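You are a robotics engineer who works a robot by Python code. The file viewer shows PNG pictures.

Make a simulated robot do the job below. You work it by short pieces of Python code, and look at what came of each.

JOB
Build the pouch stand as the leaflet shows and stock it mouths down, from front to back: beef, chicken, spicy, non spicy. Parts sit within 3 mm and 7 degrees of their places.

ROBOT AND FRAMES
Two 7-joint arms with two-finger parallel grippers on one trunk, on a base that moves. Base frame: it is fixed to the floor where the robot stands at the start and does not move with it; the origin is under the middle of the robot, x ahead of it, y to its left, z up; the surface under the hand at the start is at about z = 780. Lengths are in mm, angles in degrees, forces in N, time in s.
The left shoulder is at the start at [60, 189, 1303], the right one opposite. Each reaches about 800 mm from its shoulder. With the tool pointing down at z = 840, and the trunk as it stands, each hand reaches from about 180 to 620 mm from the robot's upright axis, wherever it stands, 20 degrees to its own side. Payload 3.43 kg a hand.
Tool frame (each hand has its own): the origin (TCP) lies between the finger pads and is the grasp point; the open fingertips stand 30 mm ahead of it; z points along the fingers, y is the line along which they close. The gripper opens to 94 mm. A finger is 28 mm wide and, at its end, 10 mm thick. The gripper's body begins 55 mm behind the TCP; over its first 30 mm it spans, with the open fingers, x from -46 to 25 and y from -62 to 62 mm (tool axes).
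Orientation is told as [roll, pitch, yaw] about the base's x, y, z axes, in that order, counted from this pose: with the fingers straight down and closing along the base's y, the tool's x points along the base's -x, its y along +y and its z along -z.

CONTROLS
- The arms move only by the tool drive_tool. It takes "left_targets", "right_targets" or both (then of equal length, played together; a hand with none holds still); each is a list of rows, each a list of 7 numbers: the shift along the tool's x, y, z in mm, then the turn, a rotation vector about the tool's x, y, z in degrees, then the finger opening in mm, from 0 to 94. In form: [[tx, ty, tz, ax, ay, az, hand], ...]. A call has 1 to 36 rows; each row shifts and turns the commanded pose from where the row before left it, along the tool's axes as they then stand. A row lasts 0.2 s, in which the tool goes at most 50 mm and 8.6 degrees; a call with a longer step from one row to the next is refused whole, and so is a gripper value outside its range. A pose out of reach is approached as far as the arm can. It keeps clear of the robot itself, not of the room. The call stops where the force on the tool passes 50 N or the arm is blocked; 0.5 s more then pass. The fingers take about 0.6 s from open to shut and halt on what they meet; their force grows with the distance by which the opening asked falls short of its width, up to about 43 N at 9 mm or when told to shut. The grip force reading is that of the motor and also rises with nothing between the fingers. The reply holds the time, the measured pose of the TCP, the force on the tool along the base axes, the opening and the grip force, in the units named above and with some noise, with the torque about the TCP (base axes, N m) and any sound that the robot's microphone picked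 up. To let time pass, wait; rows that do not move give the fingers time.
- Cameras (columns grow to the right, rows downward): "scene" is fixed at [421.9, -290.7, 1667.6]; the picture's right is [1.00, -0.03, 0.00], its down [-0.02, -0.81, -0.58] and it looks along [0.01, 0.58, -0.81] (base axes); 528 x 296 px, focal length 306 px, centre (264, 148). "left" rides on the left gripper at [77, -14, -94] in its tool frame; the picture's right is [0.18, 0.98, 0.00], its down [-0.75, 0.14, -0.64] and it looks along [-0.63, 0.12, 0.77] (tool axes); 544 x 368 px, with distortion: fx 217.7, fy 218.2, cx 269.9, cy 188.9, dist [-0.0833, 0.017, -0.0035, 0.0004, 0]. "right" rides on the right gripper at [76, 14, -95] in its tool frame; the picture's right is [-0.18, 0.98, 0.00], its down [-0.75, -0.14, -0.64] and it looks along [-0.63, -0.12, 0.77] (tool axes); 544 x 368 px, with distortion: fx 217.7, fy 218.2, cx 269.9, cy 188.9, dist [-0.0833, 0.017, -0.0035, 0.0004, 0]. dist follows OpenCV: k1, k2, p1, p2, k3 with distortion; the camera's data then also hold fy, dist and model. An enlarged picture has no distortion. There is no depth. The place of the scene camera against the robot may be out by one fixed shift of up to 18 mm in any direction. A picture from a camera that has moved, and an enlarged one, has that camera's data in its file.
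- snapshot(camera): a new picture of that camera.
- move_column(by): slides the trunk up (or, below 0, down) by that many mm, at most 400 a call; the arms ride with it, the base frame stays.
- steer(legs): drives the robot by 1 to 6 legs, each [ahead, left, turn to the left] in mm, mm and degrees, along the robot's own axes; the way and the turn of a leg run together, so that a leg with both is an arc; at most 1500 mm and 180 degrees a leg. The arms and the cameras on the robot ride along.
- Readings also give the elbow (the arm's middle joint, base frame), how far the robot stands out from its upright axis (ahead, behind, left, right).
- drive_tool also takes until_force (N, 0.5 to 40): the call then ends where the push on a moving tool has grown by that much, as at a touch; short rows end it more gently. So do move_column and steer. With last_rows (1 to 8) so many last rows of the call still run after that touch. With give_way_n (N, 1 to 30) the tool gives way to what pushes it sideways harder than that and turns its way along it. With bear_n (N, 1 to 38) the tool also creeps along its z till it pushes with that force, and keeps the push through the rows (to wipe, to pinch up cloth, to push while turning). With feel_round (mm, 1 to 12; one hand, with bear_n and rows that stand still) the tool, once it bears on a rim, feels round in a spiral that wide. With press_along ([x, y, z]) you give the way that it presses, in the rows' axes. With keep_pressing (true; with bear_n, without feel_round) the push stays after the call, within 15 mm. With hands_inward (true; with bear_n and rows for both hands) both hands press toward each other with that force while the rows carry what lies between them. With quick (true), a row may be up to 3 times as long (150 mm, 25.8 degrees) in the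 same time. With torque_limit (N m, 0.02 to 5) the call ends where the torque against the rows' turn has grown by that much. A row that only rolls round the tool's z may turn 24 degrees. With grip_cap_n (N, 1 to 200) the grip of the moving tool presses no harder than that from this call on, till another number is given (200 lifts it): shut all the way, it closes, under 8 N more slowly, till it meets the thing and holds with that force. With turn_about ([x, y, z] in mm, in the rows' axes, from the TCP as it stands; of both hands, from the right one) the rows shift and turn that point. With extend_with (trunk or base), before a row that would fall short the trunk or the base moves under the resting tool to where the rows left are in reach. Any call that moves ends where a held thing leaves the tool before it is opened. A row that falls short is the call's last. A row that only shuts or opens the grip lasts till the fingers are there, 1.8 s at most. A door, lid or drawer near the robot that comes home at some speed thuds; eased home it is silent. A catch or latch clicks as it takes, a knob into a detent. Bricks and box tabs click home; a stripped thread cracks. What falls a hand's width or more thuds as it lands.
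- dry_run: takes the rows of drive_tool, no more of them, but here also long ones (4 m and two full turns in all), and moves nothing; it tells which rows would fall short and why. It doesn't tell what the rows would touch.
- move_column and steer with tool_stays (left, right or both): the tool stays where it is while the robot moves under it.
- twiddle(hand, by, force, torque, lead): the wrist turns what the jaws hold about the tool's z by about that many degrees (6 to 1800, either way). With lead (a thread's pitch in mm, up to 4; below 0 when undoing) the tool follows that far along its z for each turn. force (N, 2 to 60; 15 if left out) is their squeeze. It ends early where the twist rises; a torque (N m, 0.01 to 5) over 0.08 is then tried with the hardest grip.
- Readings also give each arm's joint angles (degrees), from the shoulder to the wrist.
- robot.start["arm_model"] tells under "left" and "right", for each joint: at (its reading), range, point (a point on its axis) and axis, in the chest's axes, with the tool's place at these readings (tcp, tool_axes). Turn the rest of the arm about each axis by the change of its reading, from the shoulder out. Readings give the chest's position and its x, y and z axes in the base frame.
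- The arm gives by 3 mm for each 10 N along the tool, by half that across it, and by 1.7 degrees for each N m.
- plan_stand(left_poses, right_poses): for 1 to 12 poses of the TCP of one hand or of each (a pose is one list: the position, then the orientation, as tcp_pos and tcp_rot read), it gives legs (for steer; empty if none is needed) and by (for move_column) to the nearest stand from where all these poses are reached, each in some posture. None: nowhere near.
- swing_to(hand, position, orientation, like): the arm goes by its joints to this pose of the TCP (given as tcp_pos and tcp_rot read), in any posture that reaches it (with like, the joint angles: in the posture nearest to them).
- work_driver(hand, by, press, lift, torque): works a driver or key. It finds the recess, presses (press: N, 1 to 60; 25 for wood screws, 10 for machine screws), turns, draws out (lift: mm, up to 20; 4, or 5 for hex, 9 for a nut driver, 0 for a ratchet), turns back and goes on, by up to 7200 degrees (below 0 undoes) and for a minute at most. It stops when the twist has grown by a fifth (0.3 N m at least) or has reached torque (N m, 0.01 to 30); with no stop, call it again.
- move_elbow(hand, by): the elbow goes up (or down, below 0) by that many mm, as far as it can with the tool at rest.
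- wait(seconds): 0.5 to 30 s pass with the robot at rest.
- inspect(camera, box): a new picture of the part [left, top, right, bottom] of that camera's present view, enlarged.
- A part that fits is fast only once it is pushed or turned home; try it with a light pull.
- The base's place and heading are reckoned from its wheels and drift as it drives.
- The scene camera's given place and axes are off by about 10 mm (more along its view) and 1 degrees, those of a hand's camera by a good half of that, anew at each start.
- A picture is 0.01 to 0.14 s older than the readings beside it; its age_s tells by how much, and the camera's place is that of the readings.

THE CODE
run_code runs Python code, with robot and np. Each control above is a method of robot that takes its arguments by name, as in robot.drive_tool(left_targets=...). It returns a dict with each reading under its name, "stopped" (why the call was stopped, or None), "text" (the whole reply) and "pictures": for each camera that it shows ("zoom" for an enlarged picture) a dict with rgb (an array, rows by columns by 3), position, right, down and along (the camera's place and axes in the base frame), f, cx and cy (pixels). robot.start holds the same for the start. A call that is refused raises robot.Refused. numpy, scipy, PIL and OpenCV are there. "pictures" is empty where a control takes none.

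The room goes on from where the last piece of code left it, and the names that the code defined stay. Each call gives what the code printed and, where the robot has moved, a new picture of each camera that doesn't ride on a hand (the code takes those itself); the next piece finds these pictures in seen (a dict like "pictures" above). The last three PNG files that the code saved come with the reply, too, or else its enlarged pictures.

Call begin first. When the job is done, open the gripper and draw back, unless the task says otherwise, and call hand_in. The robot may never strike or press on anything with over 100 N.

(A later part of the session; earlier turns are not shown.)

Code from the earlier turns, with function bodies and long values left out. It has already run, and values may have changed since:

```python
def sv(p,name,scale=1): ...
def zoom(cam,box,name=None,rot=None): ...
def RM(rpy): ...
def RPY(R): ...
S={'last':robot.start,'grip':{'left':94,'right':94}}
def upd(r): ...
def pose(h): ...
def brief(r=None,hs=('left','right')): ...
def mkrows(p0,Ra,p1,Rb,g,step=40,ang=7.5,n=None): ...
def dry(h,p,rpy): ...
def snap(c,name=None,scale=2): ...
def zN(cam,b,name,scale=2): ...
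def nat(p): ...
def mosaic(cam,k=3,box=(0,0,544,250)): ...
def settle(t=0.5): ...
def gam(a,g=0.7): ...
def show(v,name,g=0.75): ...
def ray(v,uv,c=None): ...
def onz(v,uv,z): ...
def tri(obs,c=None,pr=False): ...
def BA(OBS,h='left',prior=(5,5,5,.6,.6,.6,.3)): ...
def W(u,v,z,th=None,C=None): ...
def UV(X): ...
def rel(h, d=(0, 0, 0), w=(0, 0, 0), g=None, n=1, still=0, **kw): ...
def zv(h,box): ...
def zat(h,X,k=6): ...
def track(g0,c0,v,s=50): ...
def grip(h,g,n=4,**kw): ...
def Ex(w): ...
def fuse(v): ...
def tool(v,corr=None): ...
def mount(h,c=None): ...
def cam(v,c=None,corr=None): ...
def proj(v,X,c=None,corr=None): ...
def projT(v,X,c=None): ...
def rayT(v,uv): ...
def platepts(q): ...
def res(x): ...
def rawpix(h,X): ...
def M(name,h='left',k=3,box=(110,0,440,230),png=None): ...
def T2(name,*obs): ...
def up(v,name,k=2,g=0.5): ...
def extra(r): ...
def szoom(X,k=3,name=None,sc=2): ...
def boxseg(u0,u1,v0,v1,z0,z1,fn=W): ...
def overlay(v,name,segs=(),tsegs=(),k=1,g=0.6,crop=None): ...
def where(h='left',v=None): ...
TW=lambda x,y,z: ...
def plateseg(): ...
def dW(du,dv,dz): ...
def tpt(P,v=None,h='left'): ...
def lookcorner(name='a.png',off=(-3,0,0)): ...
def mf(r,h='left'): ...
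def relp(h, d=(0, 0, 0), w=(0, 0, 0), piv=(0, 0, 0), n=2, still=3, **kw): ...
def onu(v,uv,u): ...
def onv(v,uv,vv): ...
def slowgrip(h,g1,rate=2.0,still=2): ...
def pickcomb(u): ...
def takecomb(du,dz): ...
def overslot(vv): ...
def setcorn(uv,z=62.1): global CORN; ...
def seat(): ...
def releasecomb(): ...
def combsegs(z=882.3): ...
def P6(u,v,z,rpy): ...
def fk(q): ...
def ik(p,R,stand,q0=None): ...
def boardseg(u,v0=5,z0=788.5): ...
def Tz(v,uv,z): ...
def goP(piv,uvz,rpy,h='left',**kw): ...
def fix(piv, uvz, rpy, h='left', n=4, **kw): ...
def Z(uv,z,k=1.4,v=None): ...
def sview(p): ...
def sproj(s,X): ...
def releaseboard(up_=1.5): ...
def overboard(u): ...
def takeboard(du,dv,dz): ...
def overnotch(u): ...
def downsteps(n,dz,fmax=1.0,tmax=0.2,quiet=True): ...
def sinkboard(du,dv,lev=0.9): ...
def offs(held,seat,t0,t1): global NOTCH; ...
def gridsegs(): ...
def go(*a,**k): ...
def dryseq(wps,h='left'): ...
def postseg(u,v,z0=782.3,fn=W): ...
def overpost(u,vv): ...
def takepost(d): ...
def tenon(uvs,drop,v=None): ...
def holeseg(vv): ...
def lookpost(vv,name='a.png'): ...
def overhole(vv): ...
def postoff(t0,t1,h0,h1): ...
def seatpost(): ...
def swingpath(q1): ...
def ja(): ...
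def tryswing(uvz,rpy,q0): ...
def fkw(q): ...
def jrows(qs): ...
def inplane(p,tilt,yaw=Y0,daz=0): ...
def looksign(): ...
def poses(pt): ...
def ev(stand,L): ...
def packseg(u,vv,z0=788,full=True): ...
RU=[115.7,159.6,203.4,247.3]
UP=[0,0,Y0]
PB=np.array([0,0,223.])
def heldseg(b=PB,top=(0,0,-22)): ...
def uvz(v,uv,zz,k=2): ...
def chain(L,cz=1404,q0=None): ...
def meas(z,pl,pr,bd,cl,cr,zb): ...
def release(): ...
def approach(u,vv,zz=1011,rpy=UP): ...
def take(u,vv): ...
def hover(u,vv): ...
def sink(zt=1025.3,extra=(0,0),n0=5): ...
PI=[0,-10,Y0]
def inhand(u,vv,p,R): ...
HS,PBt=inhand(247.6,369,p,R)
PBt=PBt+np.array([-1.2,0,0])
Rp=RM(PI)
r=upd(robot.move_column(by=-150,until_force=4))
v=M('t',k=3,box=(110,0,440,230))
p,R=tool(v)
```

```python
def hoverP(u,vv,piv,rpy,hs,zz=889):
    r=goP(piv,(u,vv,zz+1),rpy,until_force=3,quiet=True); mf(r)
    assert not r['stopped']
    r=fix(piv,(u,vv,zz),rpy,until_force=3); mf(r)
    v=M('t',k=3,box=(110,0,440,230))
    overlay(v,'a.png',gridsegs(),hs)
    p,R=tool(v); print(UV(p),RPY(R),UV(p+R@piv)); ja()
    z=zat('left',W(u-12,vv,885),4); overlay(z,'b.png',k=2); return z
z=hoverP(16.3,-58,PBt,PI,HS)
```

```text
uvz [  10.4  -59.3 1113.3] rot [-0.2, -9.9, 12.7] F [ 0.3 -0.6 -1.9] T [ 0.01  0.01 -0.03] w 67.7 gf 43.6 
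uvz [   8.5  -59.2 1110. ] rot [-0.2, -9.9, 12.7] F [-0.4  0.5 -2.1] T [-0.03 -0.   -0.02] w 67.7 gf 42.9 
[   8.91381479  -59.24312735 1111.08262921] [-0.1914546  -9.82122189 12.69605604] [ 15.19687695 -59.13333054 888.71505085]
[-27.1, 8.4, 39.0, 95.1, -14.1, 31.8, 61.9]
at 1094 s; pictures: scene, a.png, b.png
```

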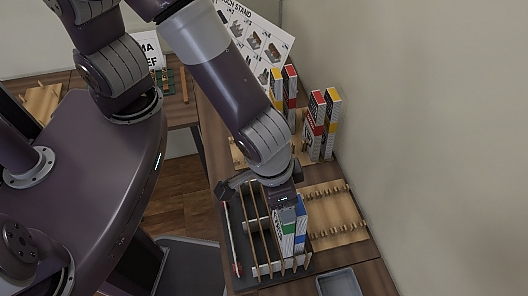

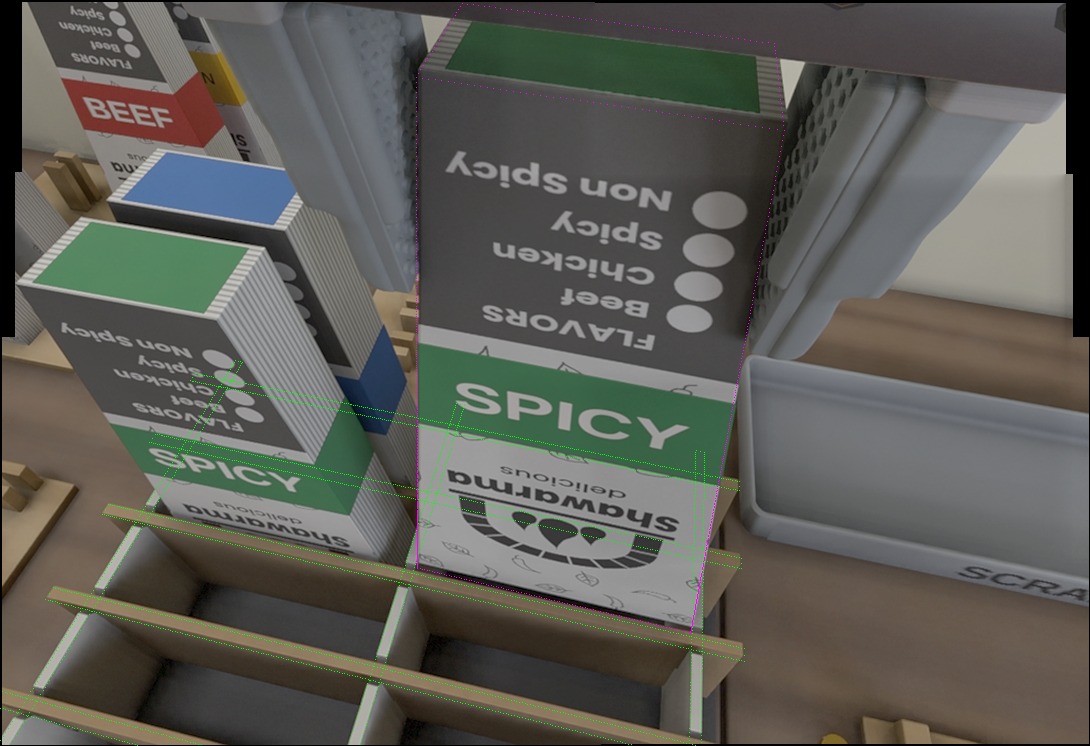

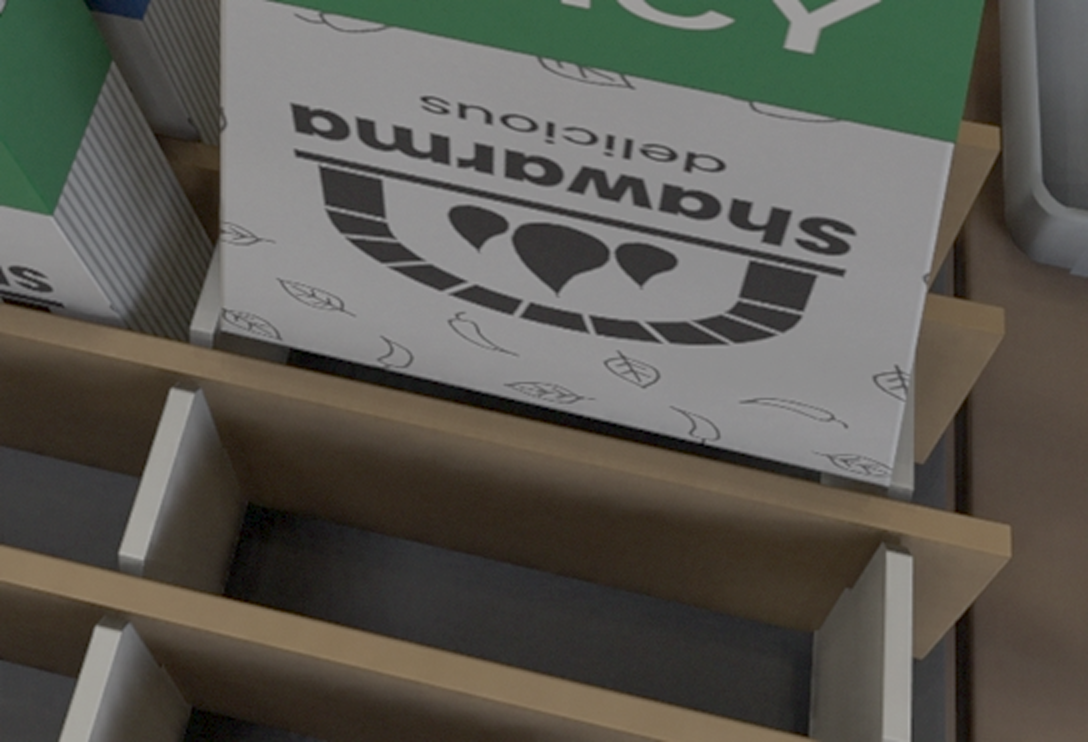

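```python
d=meas(z,(222,332),(889,486),[(0,303),(500,412),(1010,528)],[(195,392),(141,560)],[(887,553),(884,730)],888.7)
```

```text
pack [  4.1  -4.5 888.7] [   3.6 -114.2  888.7] w 109.7 cell [-1.8 -1.4] [-115.1 -115.2] board [2.9 3.5 3.4]
du 0.99 dv 0.98 dyaw 0.43
at 1094 s; pictures: none, as the robot has not moved
```

```python
r=relp('left',(1.0,1.0,-3),(0,0,0.35),PBt,n=2,still=3); mf(r)
settle(); z=zat('left',W(4,-58,885),4); overlay(z,'b.png',k=2)
p,R=tool(z); print(UV(p+R@PBt))
```

```text
uvz [   8.5  -57.2 1107.8] rot [-0.3, -10.1, 13.3] F [ 0.  -0.1 -2.2] T [0.07 0.02 0.01] w 67.7 gf 43.2 
[ 16.44387094 -57.60381114 884.86466862]
at 1095 s; pictures: scene, b.png
```

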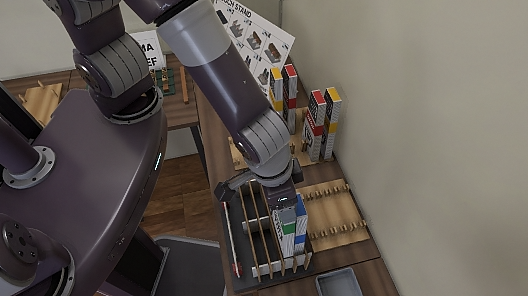

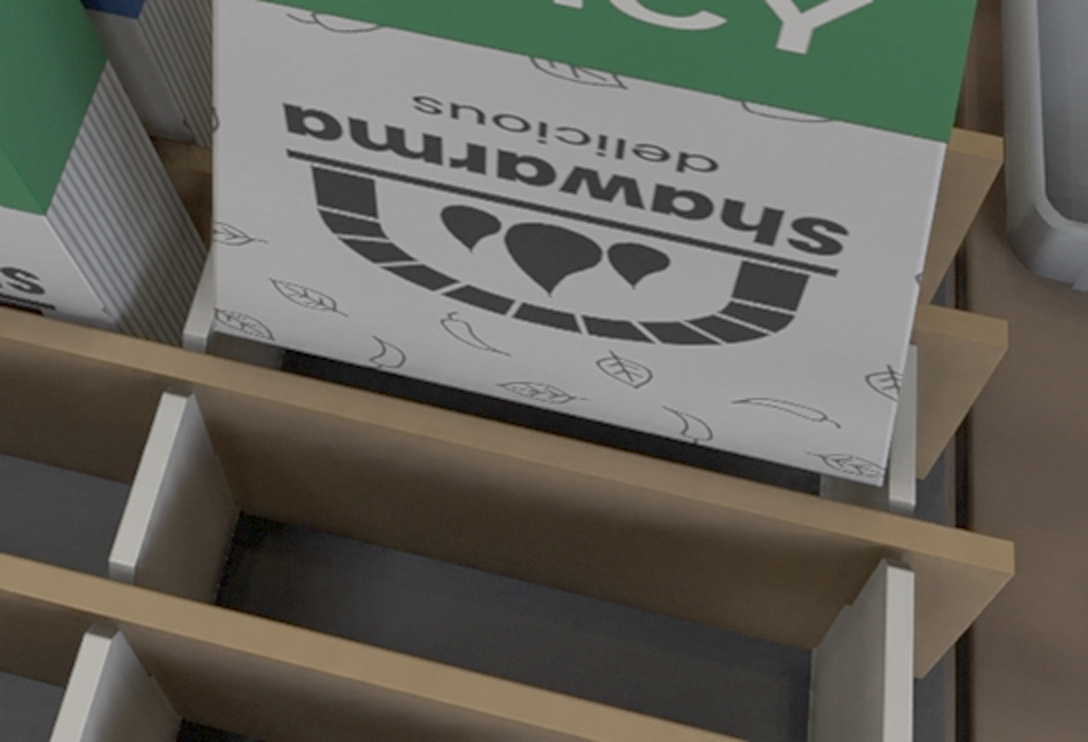

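```python
d=meas(z,(214,331),(881,485),[(0,307),(500,421),(1013,543)],[(187,397),(131,566)],[(887,568),(885,735)],885.2)
r=relp('left',(d[0]*0.8,d[1]*0.8,0),(0,0,d[2]*0.5),PBt,n=1,still=3); mf(r)
print(sink(1025.0,n0=4)); ja()
v=M('t',k=3,box=(110,0,440,230)); overlay(v,'a.png',gridsegs(),HS)
```

```text
pack [  4.8  -3.1 885.2] [   5.4 -112.7  885.2] w 109.6 cell [-1.5 -1.1] [-114.4 -114.7] board [2.  2.7 2.8]
du -1.02 dv -0.03 dyaw -0.04
uvz [   8.6  -57.2 1107.8] rot [-0.3, -10.1, 13.3] F [-0.1 -0.4 -1.8] T [0.01 0.03 0.  ] w 67.7 gf 42.8 
uvz [   8.9  -57.2 1099.3] rot [-0.2, -10.1, 13.3] F [-0.4 -0.1 -2. ] T [-0.02  0.    0.01] w 67.7 gf 42.7 
uvz [   8.8  -57.4 1064.3] rot [-0.1, -10.1, 13.3] F [ 0.1 -0.2 -2.1] T [-0.01  0.02  0.  ] w 67.7 gf 43.4 
uvz [   8.9  -57.8 1030.8] rot [-0.1, -10.1, 13.3] F [-0.  -0.1 -2. ] T [ 0.01  0.03 -0.01] w 67.7 gf 42.9 
uvz [   8.3  -56.9 1029.2] rot [-0.1, -10.1, 13.3] F [-0.4 -0.  -2.2] T [0.01 0.03 0.04] w 67.7 gf 43.2 
uvz [   8.2  -57.1 1027.3] rot [-0.1, -10.1, 13.3] F [-0.3 -0.  -2.3] T [-0.02 -0.02  0.02] w 67.7 gf 43.3 
uvz [   8.3  -58.1 1027. ] rot [-0.1, -10.1, 13.3] F [ 0.4 -0.1 -2. ] T [-0.    0.03 -0.02] w 67.7 gf 43.4 
uvz [   8.2  -58.9 1025.1] rot [-0.1, -10.1, 13.3] F [-0.1  0.5 -2.5] T [ 0.03  0.03 -0.02] w 67.7 gf 42.8 
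uvz [   9.7  -58.4 1024.1] rot [-0.2, -10.2, 13.3] F [ 0.2  0.8 -0. ] T [-0.01  0.   -0.03] w 67.7 gf 42.5 
uvz [   9.7  -58.1 1024.1] rot [-0.2, -10.2, 13.3] F [-0.1 -1.4  2. ] T [-0.07 -0.03 -0.01] w 67.7 gf 42.8 
uvz [   9.6  -57.8 1024.1] rot [-0.2, -10.2, 13.3] F [-0.1 -1.5  2.9] T [-0.06  0.    0.03] w 67.7 gf 43.0 
True
[-27.3, 17.5, 47.1, 89.8, -22.8, 20.3, 72.0]
at 1110 s; pictures: scene, a.png
```

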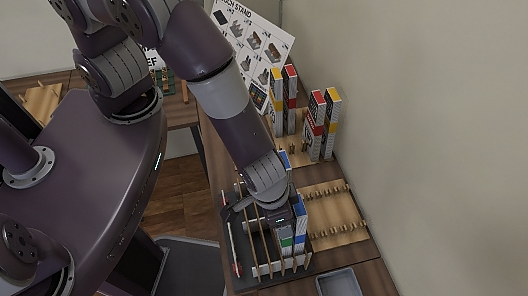

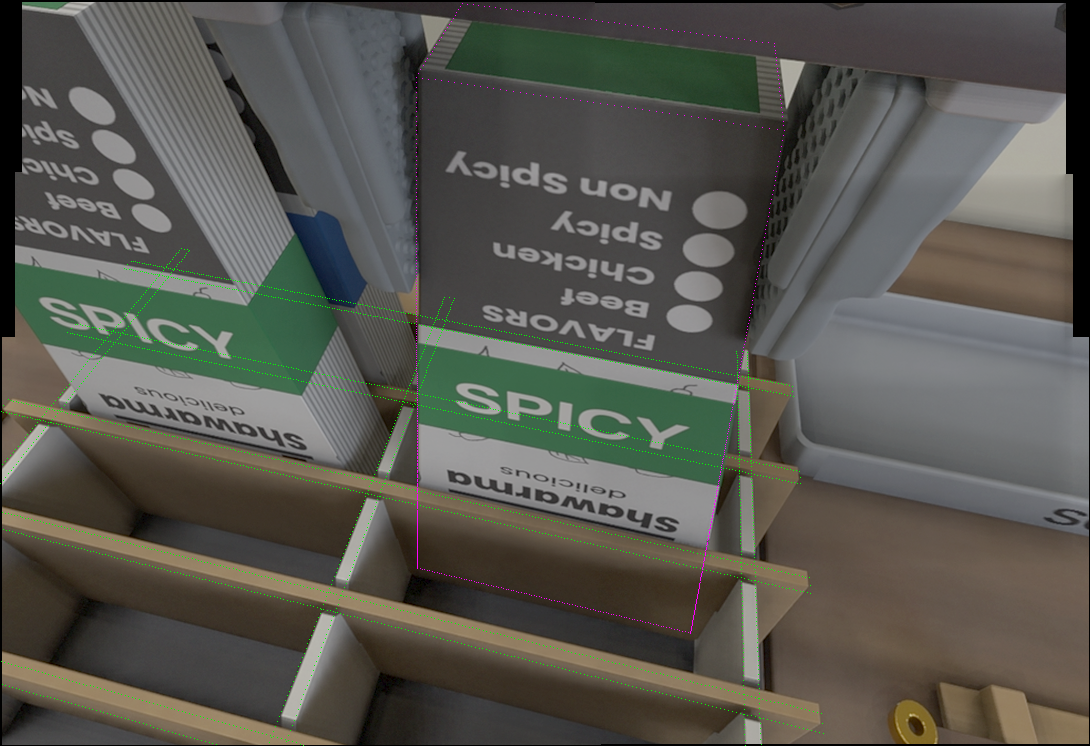

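```python
release()
r=go('left',W(5,-40,1125),UP,quiet=True); mf(r); ja()
v=M('t',k=3,box=(110,0,440,230))
overlay(v,'a.png',gridsegs()+packseg(16,-58,z0=802.35)+packseg(16.3,59.5,z0=802.35,full=False))
print(S['last']['chest position'])
chain([(116,369,1100,0),(116,369,1011,0),(116,369,1130,0),(-30,300,1130,0),(-30,58,1130,0),(-15,58,1025,0),(-46,58,1025,0),(-46,-58,1025,0)],cz=1300)
```

```text
uvz [   9.3  -57.9 1024.1] rot [-0.2, -10.3, 13.2] F [0.5 0.3 2.7] T [-0.02 -0.04 -0.01] w 67.7 gf 43.2 
uvz [   7.7  -57.5 1023.7] rot [-0.1, -10.3, 13.3] F [-0.1 -0.  -0.1] T [0.02 0.02 0.  ] w 83.7 gf 0.1 
uvz [   8.   -57.8 1096.8] rot [-0.1, -10.3, 13.3] F [ 0.2 -0.5 -0.2] T [ 0.01 -0.    0.  ] w 83.7 gf 0.0 
uvz [   5.1  -39.3 1126.2] rot [0.0, 0.1, 13.0] F [ 0.5 -0.9 -0.3] T [0.03 0.03 0.02] w 83.7 gf 0.0 
[-21.5, 9.3, 34.9, 95.0, 0.1, 40.8, 44.7]
[43.7, 21.1, 1267.2]
(116, 369, 1100, 0) 0.0 21 [ 45.  28.  25.  94.  -0.  34. -22.]
(116, 369, 1011, 0) 0.0 32 [ 45.  41.  26.  90.  -0.  23. -22.]
(116, 369, 1130, 0) 0.0 20 [ 45.  36.   1. 108.  -0.  35. -22.]
(-30, 300, 1130, 0) 0.0 18 [ 43.   1.  31. 129.  -0.  20. -20.]
(-30, 58, 1130, 0) 0.0 20 [-12.   2.  35. 118.   0.  25.  35.]
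(-15, 58, 1025, 0) 0.0 38 [-11.  21.  41. 109.   0.   9.  33.]
(-46, 58, 1025, 0) 0.0 32 [-15.  14.  49. 110.   1.   7.  37.]
(-46, -58, 1025, 0) 0.0 36 [-30.  25.  42.  94.   0.  19.  53.]
at 1118 s; pictures: scene, a.png
```

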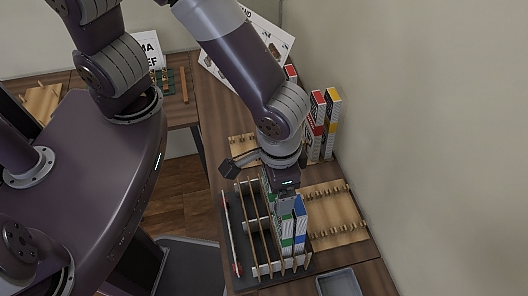

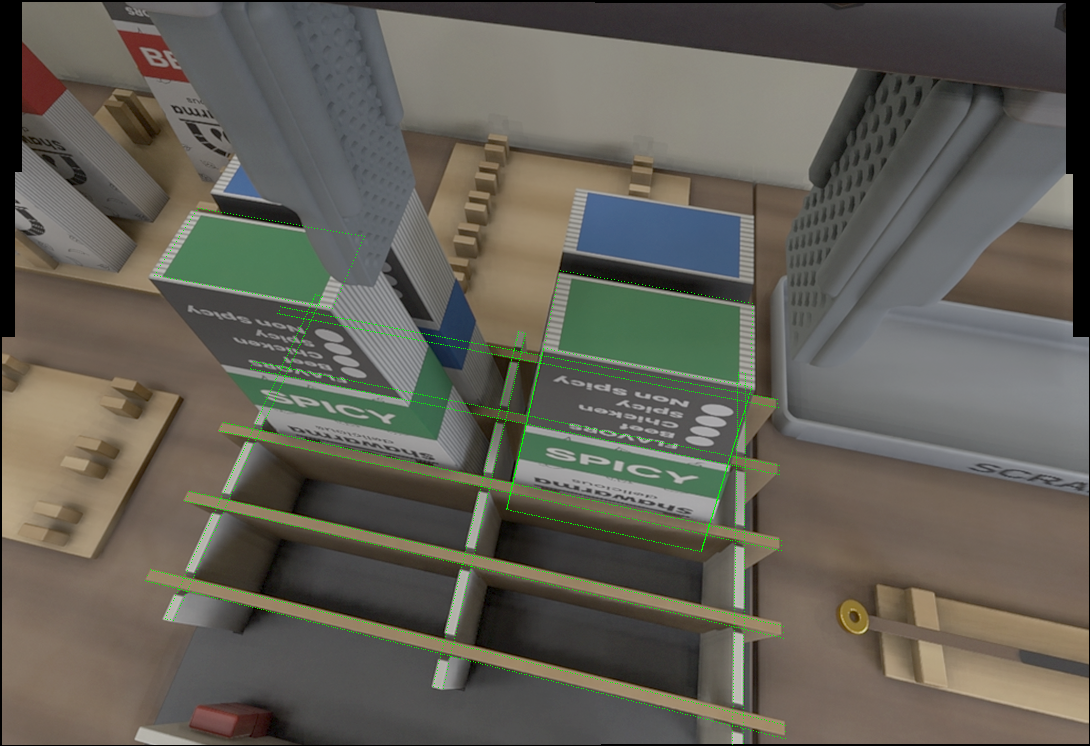

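```python
r=upd(robot.move_column(by=25)); print(r['chest position'])
r=go('left',W(60,200,1125),UP,quiet=True); mf(r); ja()
r=go('left',W(115.7,369,1105),UP,quiet=True); mf(r); ja()
approach(116,369)
```

```text
[44.2, 20.3, 1291.3]
uvz [  60.9  199.4 1124.1] rot [0.1, 0.1, 13.0] F [0.7 0.  0.3] T [ 0.    0.01 -0.01] w 83.7 gf 0.1 
[20.0, 3.2, 40.2, 105.0, -0.1, 31.7, 3.4]
uvz [ 115.   368.8 1104.8] rot [0.0, 0.1, 13.0] F [-0.2 -0.1  0.9] T [ 0.05 -0.    0.04] w 83.7 gf 0.0 
[45.6, 20.3, 34.9, 87.0, 0.0, 38.0, -22.3]
uvz [ 116.1  369.7 1079.6] rot [-0.1, -0.2, 12.5] F [-0.3  0.  -0.3] T [ 0.02  0.03 -0.01] w 83.7 gf 0.1 
uvz [ 115.8  370.  1011. ] rot [-0.2, 0.0, 13.0] F [ 0.7 -1.1  0.5] T [0.03 0.   0.02] w 83.7 gf 0.0 
uvz [ 115.8  369.4 1011. ] rot [-0.1, 0.0, 13.0] F [-0.1  0.   0.1] T [-0.   -0.02  0.04] w 83.7 gf 0.0 
[ 116.0895604   369.28583469 1010.74913363] [-0.17214285 -0.0303545  12.95344078]
[45.7, 32.3, 39.5, 81.6, 0.4, 26.6, -22.6]
at 1133 s; pictures: scene, a.png
```

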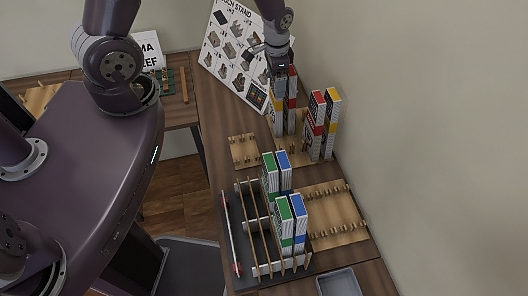

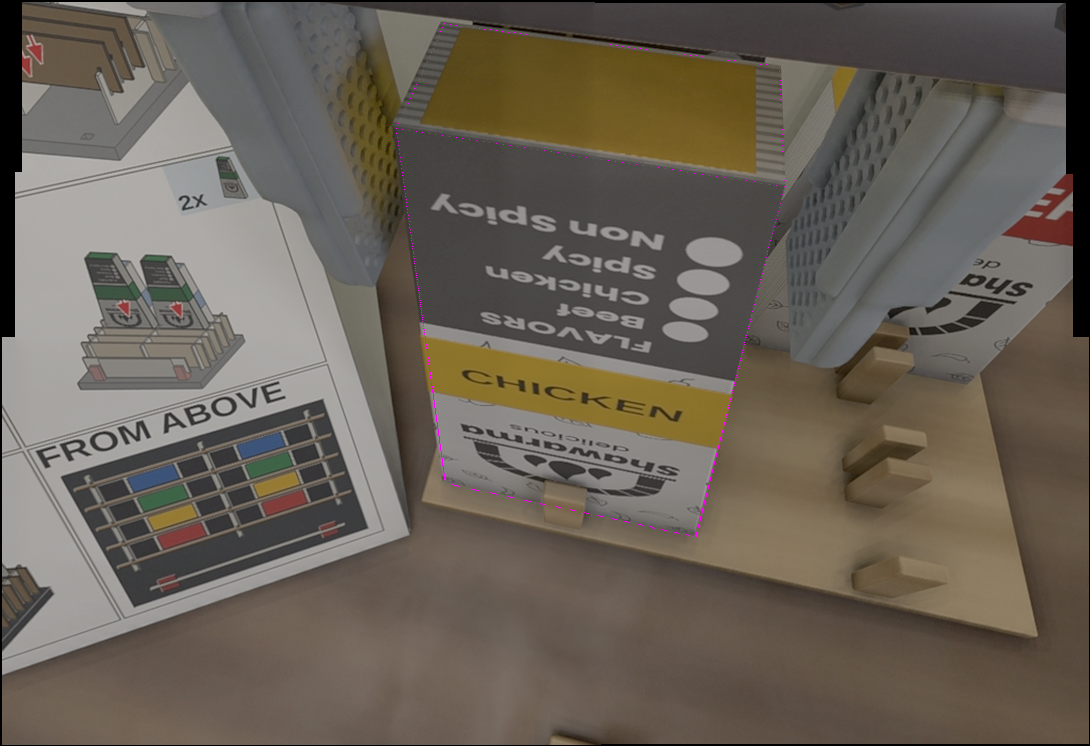

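```python
take(116,369)
r=go('left',W(113,366,1132),UP,step=10,quiet=True); mf(r); assert r['left_gripper_width']>65
r=go('left',W(-30,240,1132),UP,step=16,quiet=True); mf(r); ja(); assert r['left_gripper_width']>65
r=go('left',W(-30,59,1132),UP,step=16,quiet=True); mf(r); ja(); assert r['left_gripper_width']>66.6
z=hover(-15,59)
```

```text
uvz [ 115.7  369.3 1011.2] rot [-0.2, 0.0, 13.0] F [-0.1  0.4  0.1] T [-0.04  0.01 -0.01] w 67.4 gf 42.9 
uvz [ 114.9  368.  1019.6] rot [-0.2, 0.1, 13.0] F [-0.1  0.2 -2.1] T [ 0.03 -0.03 -0.01] w 67.4 gf 42.8 
uvz [ 117.1  369.4 1072.9] rot [-0.1, 0.0, 13.0] F [ 0.4 -0.6 -2.6] T [-0.   -0.02  0.01] w 67.4 gf 42.8 
uvz [ 112.   365.8 1130.2] rot [0.5, -0.1, 13.1] F [-0.1 -0.3 -2.7] T [0.01 0.03 0.01] w 67.4 gf 43.6 
uvz [ -31.2  241.  1132.1] rot [-0.3, 0.0, 12.6] F [-1.5 -0.4 -1.7] T [-0.01  0.    0.02] w 67.4 gf 43.1 
[29.5, -6.7, 35.2, 129.0, 0.8, 22.5, -7.2]
uvz [ -27.5   57.6 1132.8] rot [0.1, 0.0, 13.0] F [-0.6 -0.4 -2.2] T [-0.   -0.01  0.  ] w 67.4 gf 43.3 
[-12.1, 1.7, 32.7, 118.9, -0.1, 26.6, 35.6]
uvz [ -15.8   59.  1110.9] rot [0.1, -0.1, 13.1] F [-1.  -0.4 -2. ] T [-0.01 -0.01  0.01] w 67.4 gf 42.8 
uvz [ -15.8   58.9 1111.9] rot [0.1, -0.1, 13.1] F [ 0.1 -0.1 -2. ] T [ 0.01 -0.02  0.01] w 67.4 gf 43.2 
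[ -15.29296322   58.49703099 1111.64279378] [ 0.05553576 -0.05330889 13.0563873 ] [-15.08598583  58.71366463 888.64299506]
[-10.5, 5.7, 34.4, 116.2, -0.2, 23.7, 34.0]
at 1151 s; pictures: scene, a.png, b.png
```

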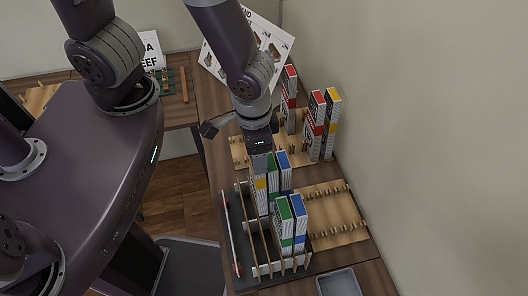

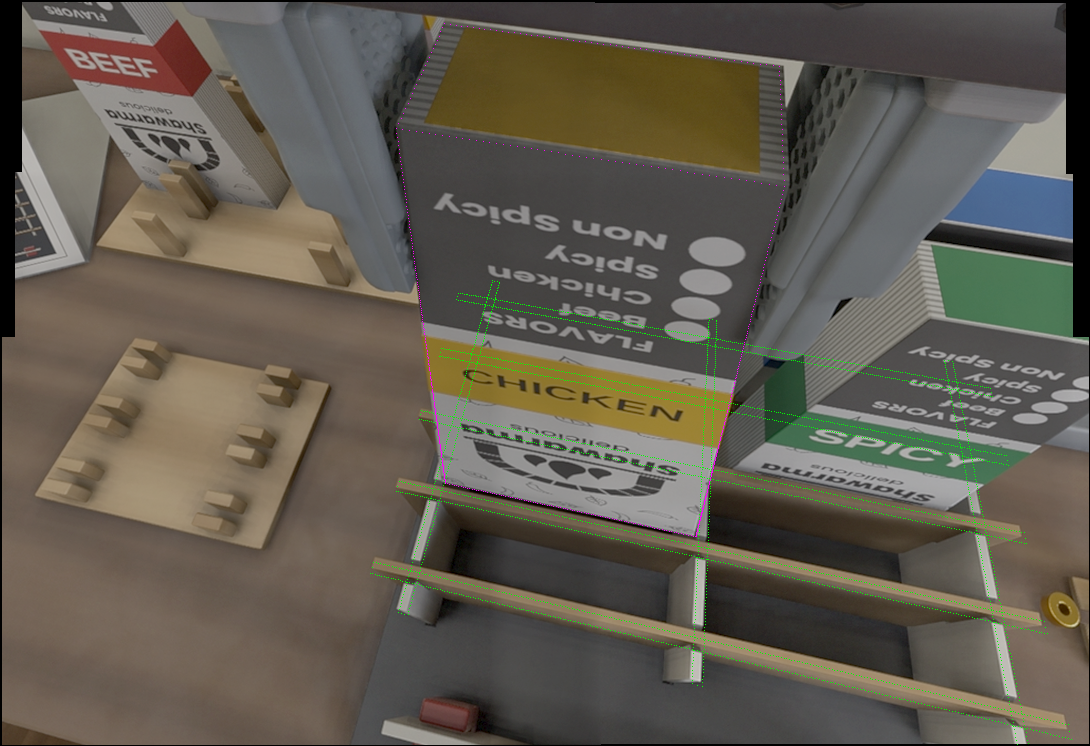

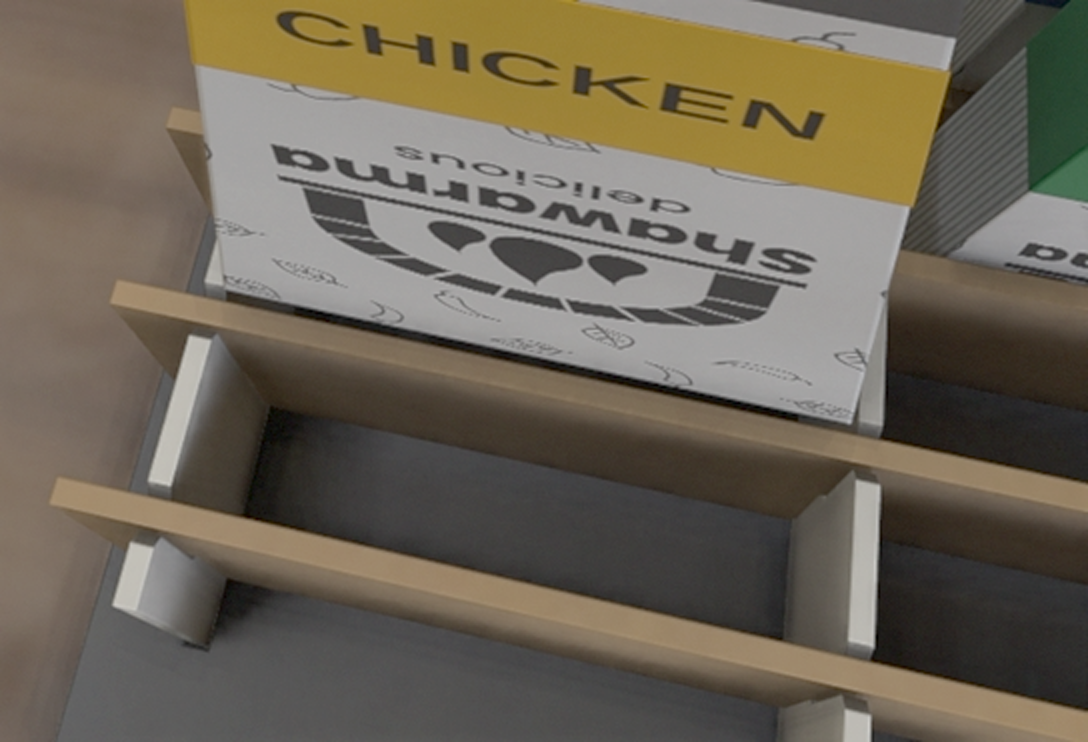

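```python
d=meas(z,(224,290),(850,425),[(115,282),(600,381),(1088,483)],[(211,339),(171,486)],[(855,482),(848,643)],888.8)
r=relp('left',(d[0],d[1],-3),(0,0,d[2]*0.5),PB,n=2,still=3); mf(r)
settle(); z=zat('left',W(-27,59,885),4); overlay(z,'b.png',k=2)
p,R=tool(z); print(UV(p+R@PB))
```

```text
pack [-27.  115.  888.8] [-27.    5.3 888.8] w 109.7 cell [116.2 116. ] [3.1 2.9] board [-28.2 -27.3 -26.8]
du 1.03 dv -0.6 dyaw 0.47
uvz [ -15.    58.8 1109.4] rot [0.1, -0.1, 13.1] F [ 0.   0.2 -2.2] T [-0.01 -0.02  0.03] w 67.4 gf 43.0 
[-14.28853403  58.6848587  886.37138856]
at 1153 s; pictures: scene, b.png
```

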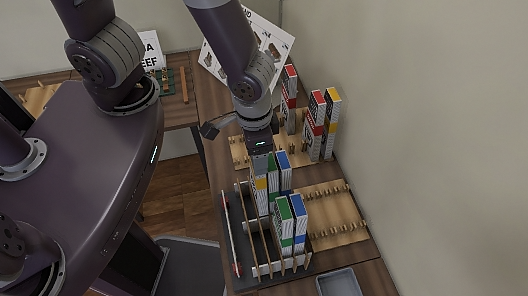

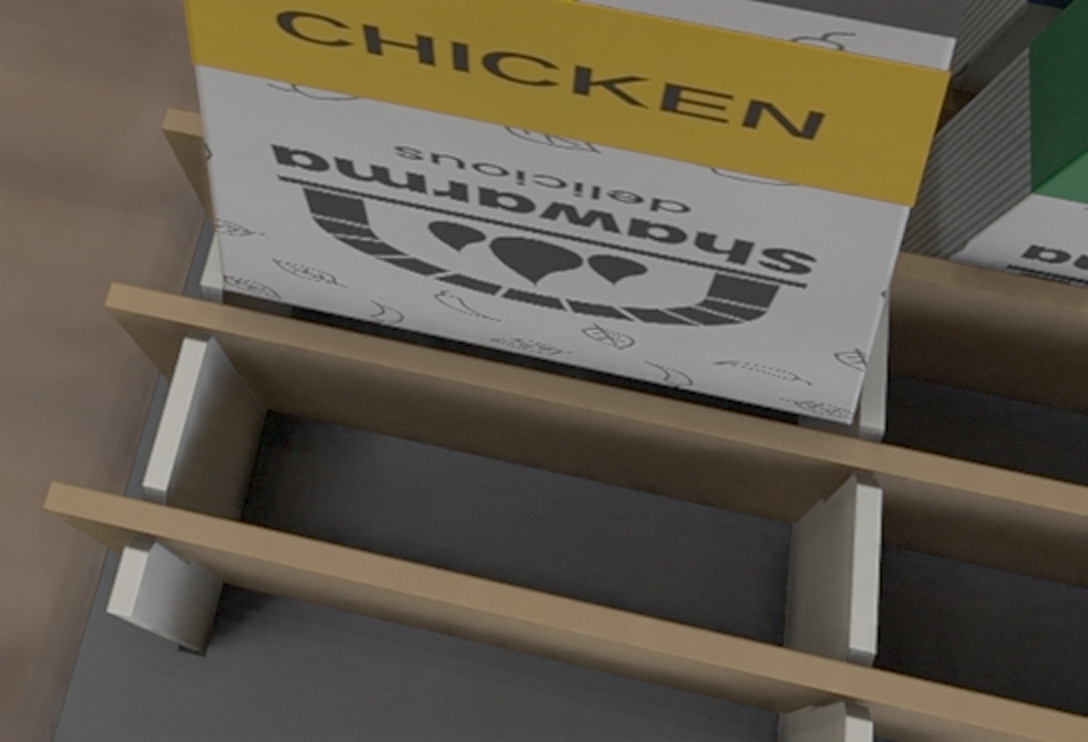

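```python
d=meas(z,(224,290),(850,425),[(111,284),(600,384),(1088,486)],[(206,341),(166,489)],[(857,486),(850,650)],886.5)
print(sink(1025.3,n0=5)); ja()
v=M('t',k=3,box=(110,0,440,230)); overlay(v,'a.png',gridsegs(),heldseg())
```

```text
pack [-26.2 114.9 886.5] [-26.2   5.3 886.5] w 109.6 cell [116.4 116.2] [3.  2.9] board [-28.3 -27.3 -26.8]
du 0.19 dv -0.47 dyaw 0.5
uvz [ -14.6   58.5 1098. ] rot [0.1, -0.1, 13.1] F [-0.4 -0.1 -2.2] T [ 0.02 -0.02 -0.01] w 67.3 gf 42.8 
uvz [ -14.9   58.1 1062.7] rot [0.1, -0.1, 13.1] F [ 0.1 -0.2 -2.5] T [-0.02  0.01  0.01] w 67.3 gf 43.3 
uvz [ -14.    57.9 1028.5] rot [0.1, -0.1, 13.1] F [-0.1 -0.2 -2.6] T [ 0.01 -0.   -0.01] w 67.3 gf 42.7 
uvz [ -15.7   56.6 1028.9] rot [0.1, -0.1, 13.1] F [ 0.2  0.  -2.4] T [ 0.01  0.03 -0.02] w 67.3 gf 43.2 
uvz [ -14.8   59.  1026.4] rot [0.1, -0.1, 13.1] F [ 0.3  0.3 -2. ] T [-0.01  0.02  0.02] w 67.3 gf 42.8 
uvz [ -14.7   58.5 1027. ] rot [0.1, -0.1, 13.1] F [ 0.   0.3 -2.1] T [ 0.01 -0.02 -0.01] w 67.3 gf 43.3 
uvz [ -14.5   57.7 1024.8] rot [0.1, -0.1, 13.1] F [-0.3  0.2 -2.5] T [0.02 0.03 0.  ] w 67.3 gf 43.1 
uvz [ -14.7   57.5 1024.3] rot [-0.2, -0.1, 13.1] F [ 0.1 -0.1  0.2] T [-0.06 -0.05  0.01] w 67.3 gf 43.2 
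uvz [ -15.1   58.1 1024.7] rot [-0.3, 0.0, 13.0] F [0.1 0.3 4.3] T [-0.16 -0.06 -0.06] w 67.3 gf 42.6 
uvz [ -15.4   58.3 1024.7] rot [-0.3, 0.1, 13.1] F [0.4 0.3 4.7] T [-0.52  0.08 -0.02] w 67.4 gf 42.6 
True
[-10.2, 18.7, 42.3, 109.4, 2.0, 9.6, 31.7]
at 1167 s; pictures: scene, a.png
```

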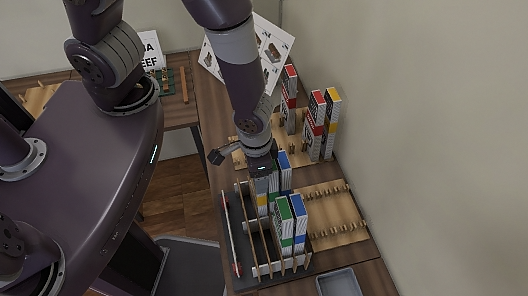

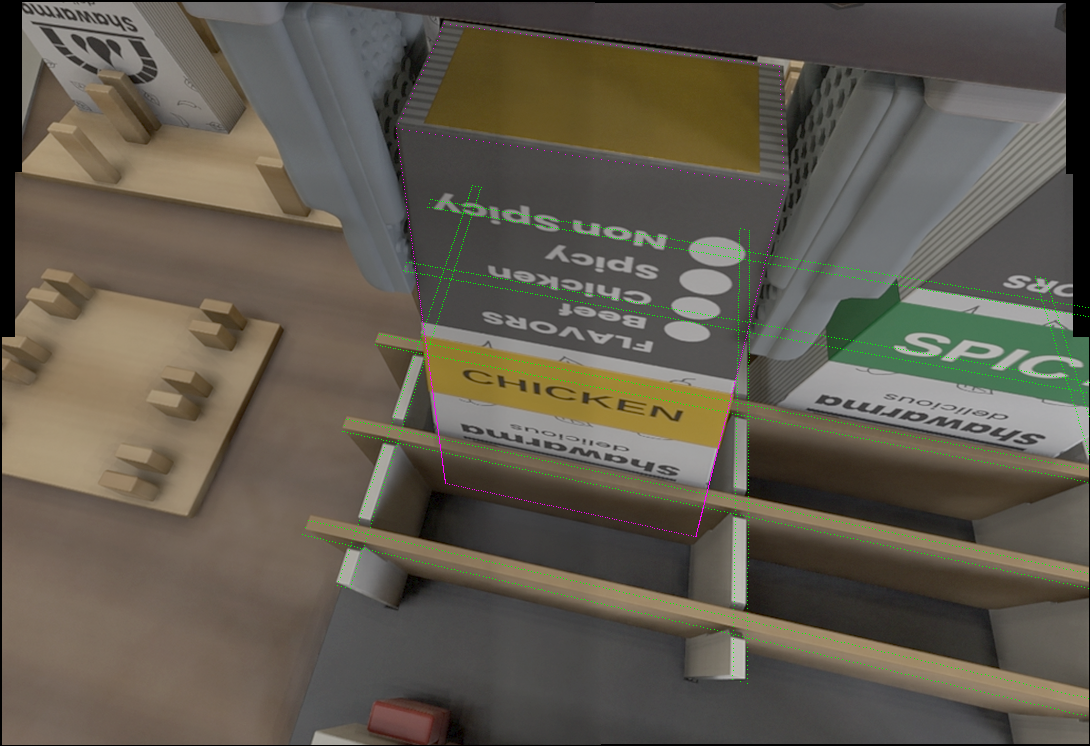

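```python
r=relp('left',(0,0,0.6),n=1,still=2)
release()
v=M('t',k=3,box=(110,0,440,230)); overlay(v,'b.png',packseg(-15,58.5,z0=802.35))
r=go('left',W(60,150,1120),UP,quiet=True); mf(r)
r=go('left',W(200,243,1110),PI,quiet=True); mf(r); ja()
r=upd(robot.move_column(by=60)); print(r['chest position'])
r=go('left',W(225,243,1110),PI,quiet=True); mf(r); ja()
r=go('left',W(237,243,1085),PI,quiet=True,until_force=3); mf(r)
r=fix((0,0,0),(239,243,1085),PI,until_force=3); mf(r)
v=M('t',k=3,box=(110,0,440,230))
overlay(v,'a.png',packseg(RU[3],243,full=False)+packseg(RU[2],243,full=False))
p,R=tool(v); print(UV(p),RPY(R)); ja(); print(S['last']['chest position'])
```

```text
uvz [ -14.5   58.2 1025. ] rot [-0.2, 0.1, 13.1] F [0.3 0.2 2. ] T [-0.09 -0.11  0.01] w 67.3 gf 42.6 
uvz [ -14.4   57.1 1022.6] rot [-0.2, 0.1, 13.1] F [0.  0.1 0.6] T [-0.01  0.05  0.01] w 84.6 gf 0.1 
uvz [ -14.4   59.5 1098.4] rot [-0.2, 0.1, 13.1] F [-0.1 -0.3 -0. ] T [-0.01 -0.01  0.  ] w 84.6 gf 0.1 
uvz [  60.5  149.  1120. ] rot [0.2, 0.2, 13.0] F [ 0.5 -1.3 -0.4] T [ 0.03 -0.01 -0.01] w 84.6 gf 0.1 
uvz [ 200.7  242.9 1110.7] rot [-0.1, -10.0, 12.9] F [ 0.2 -0.4  0.4] T [ 0.01 -0.    0.01] w 84.6 gf 0.0 
[26.8, 27.3, 26.2, 87.6, 1.5, 29.0, -4.8]
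[45.2, 22.0, 1350.1]
uvz [ 227.5  244.4 1107.4] rot [-0.2, -10.3, 12.8] F [ 0.2 -0.  -0.1] T [ 0.01 -0.01  0.01] w 84.6 gf 0.2 
[26.7, 39.5, 24.3, 80.8, 2.0, 25.2, -5.3]
uvz [ 235.7  242.2 1087.2] rot [-0.2, -10.3, 12.8] F [-0.3  0.2  0.6] T [-0.05 -0.02  0.02] w 84.6 gf 0.0 
uvz [ 238.5  242.  1084.6] rot [0.5, -9.7, 13.2] F [-0.2  0.  -0. ] T [0.   0.   0.01] w 84.6 gf 0.0 
[ 238.53970793  241.42076654 1084.66576361] [ 0.51430336 -9.68982521 13.17612082]
[26.2, 44.7, 23.7, 76.4, 0.0, 25.3, -2.6]
[45.2, 22.2, 1350.1]
at 1185 s; pictures: scene, b.png, a.png
```

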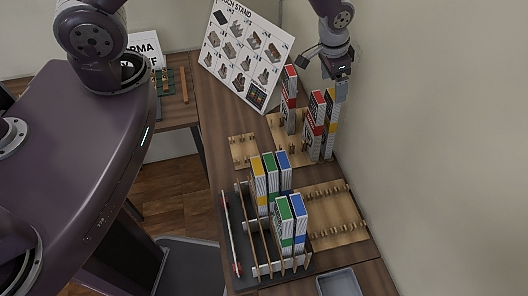

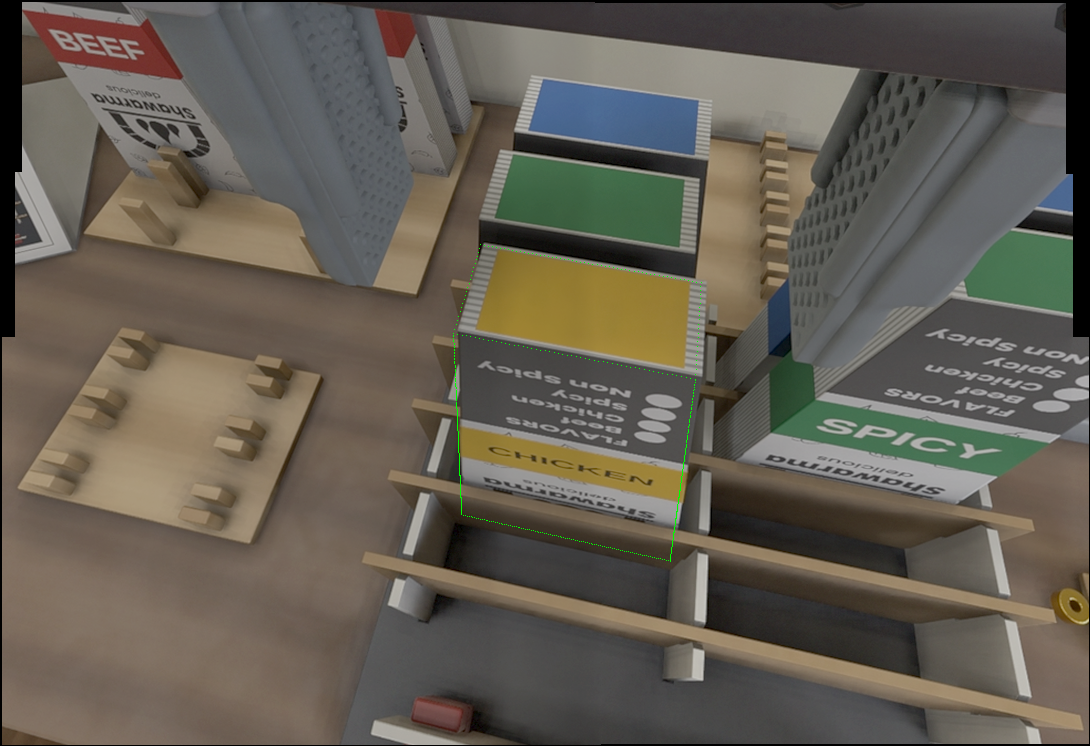

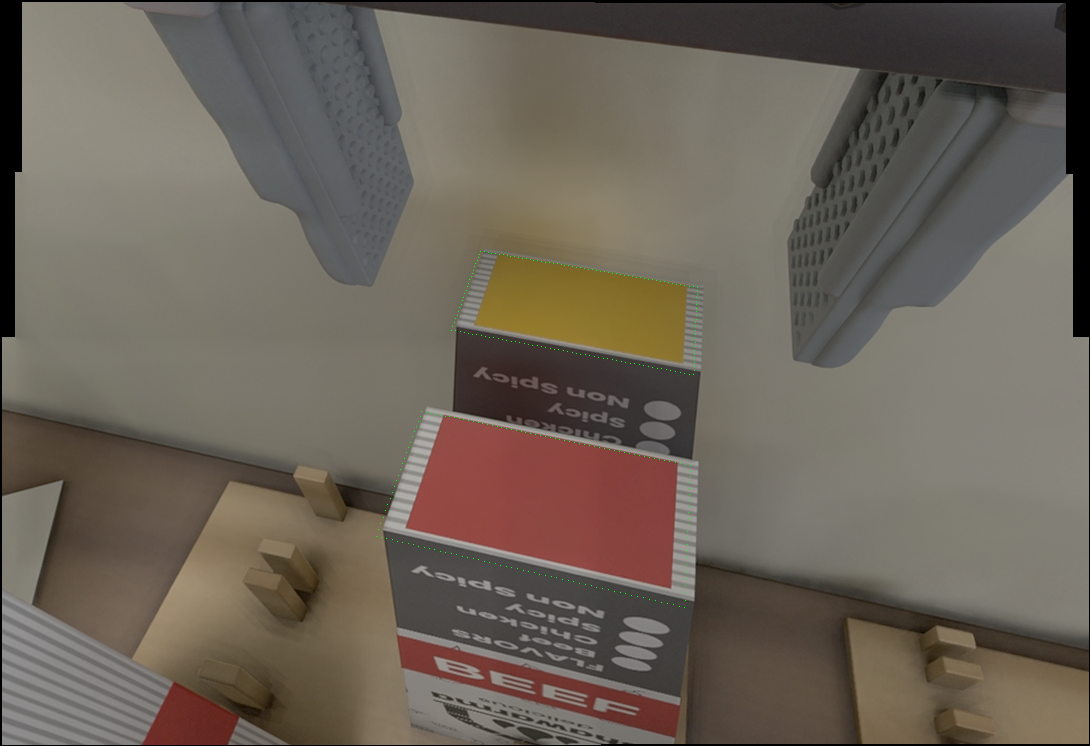

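```python
r=go('left',W(240,242.5,1010),PI,quiet=True,until_force=3); mf(r)
assert not r['stopped']
r=fix((0,0,0),(241,242.5,1010),PI,until_force=3); mf(r)
v=M('t',k=3,box=(110,0,440,230))
overlay(v,'a.png',packseg(248,242.5,full=True),HS)
p,R=tool(v); print(UV(p),RPY(R)); ja()
szoom(W(240,243,1060),5,'s.png')
```

```text
uvz [ 239.5  243.3 1010.1] rot [0.1, -9.8, 12.9] F [ 0.3 -0.3 -0.1] T [-0.01  0.01 -0.01] w 84.6 gf 0.0 
uvz [ 240.8  243.9 1008.2] rot [0.0, -10.2, 12.9] F [-0.  -0.4 -0.2] T [ 0.04  0.   -0.02] w 84.6 gf 0.1 
[ 240.77900845  243.33708896 1008.62938227] [  0.03011378 -10.15672758  12.88415324]
[26.5, 55.9, 25.0, 69.5, 1.8, 19.3, -4.9]
at 1191 s; pictures: scene, a.png, s.png
```

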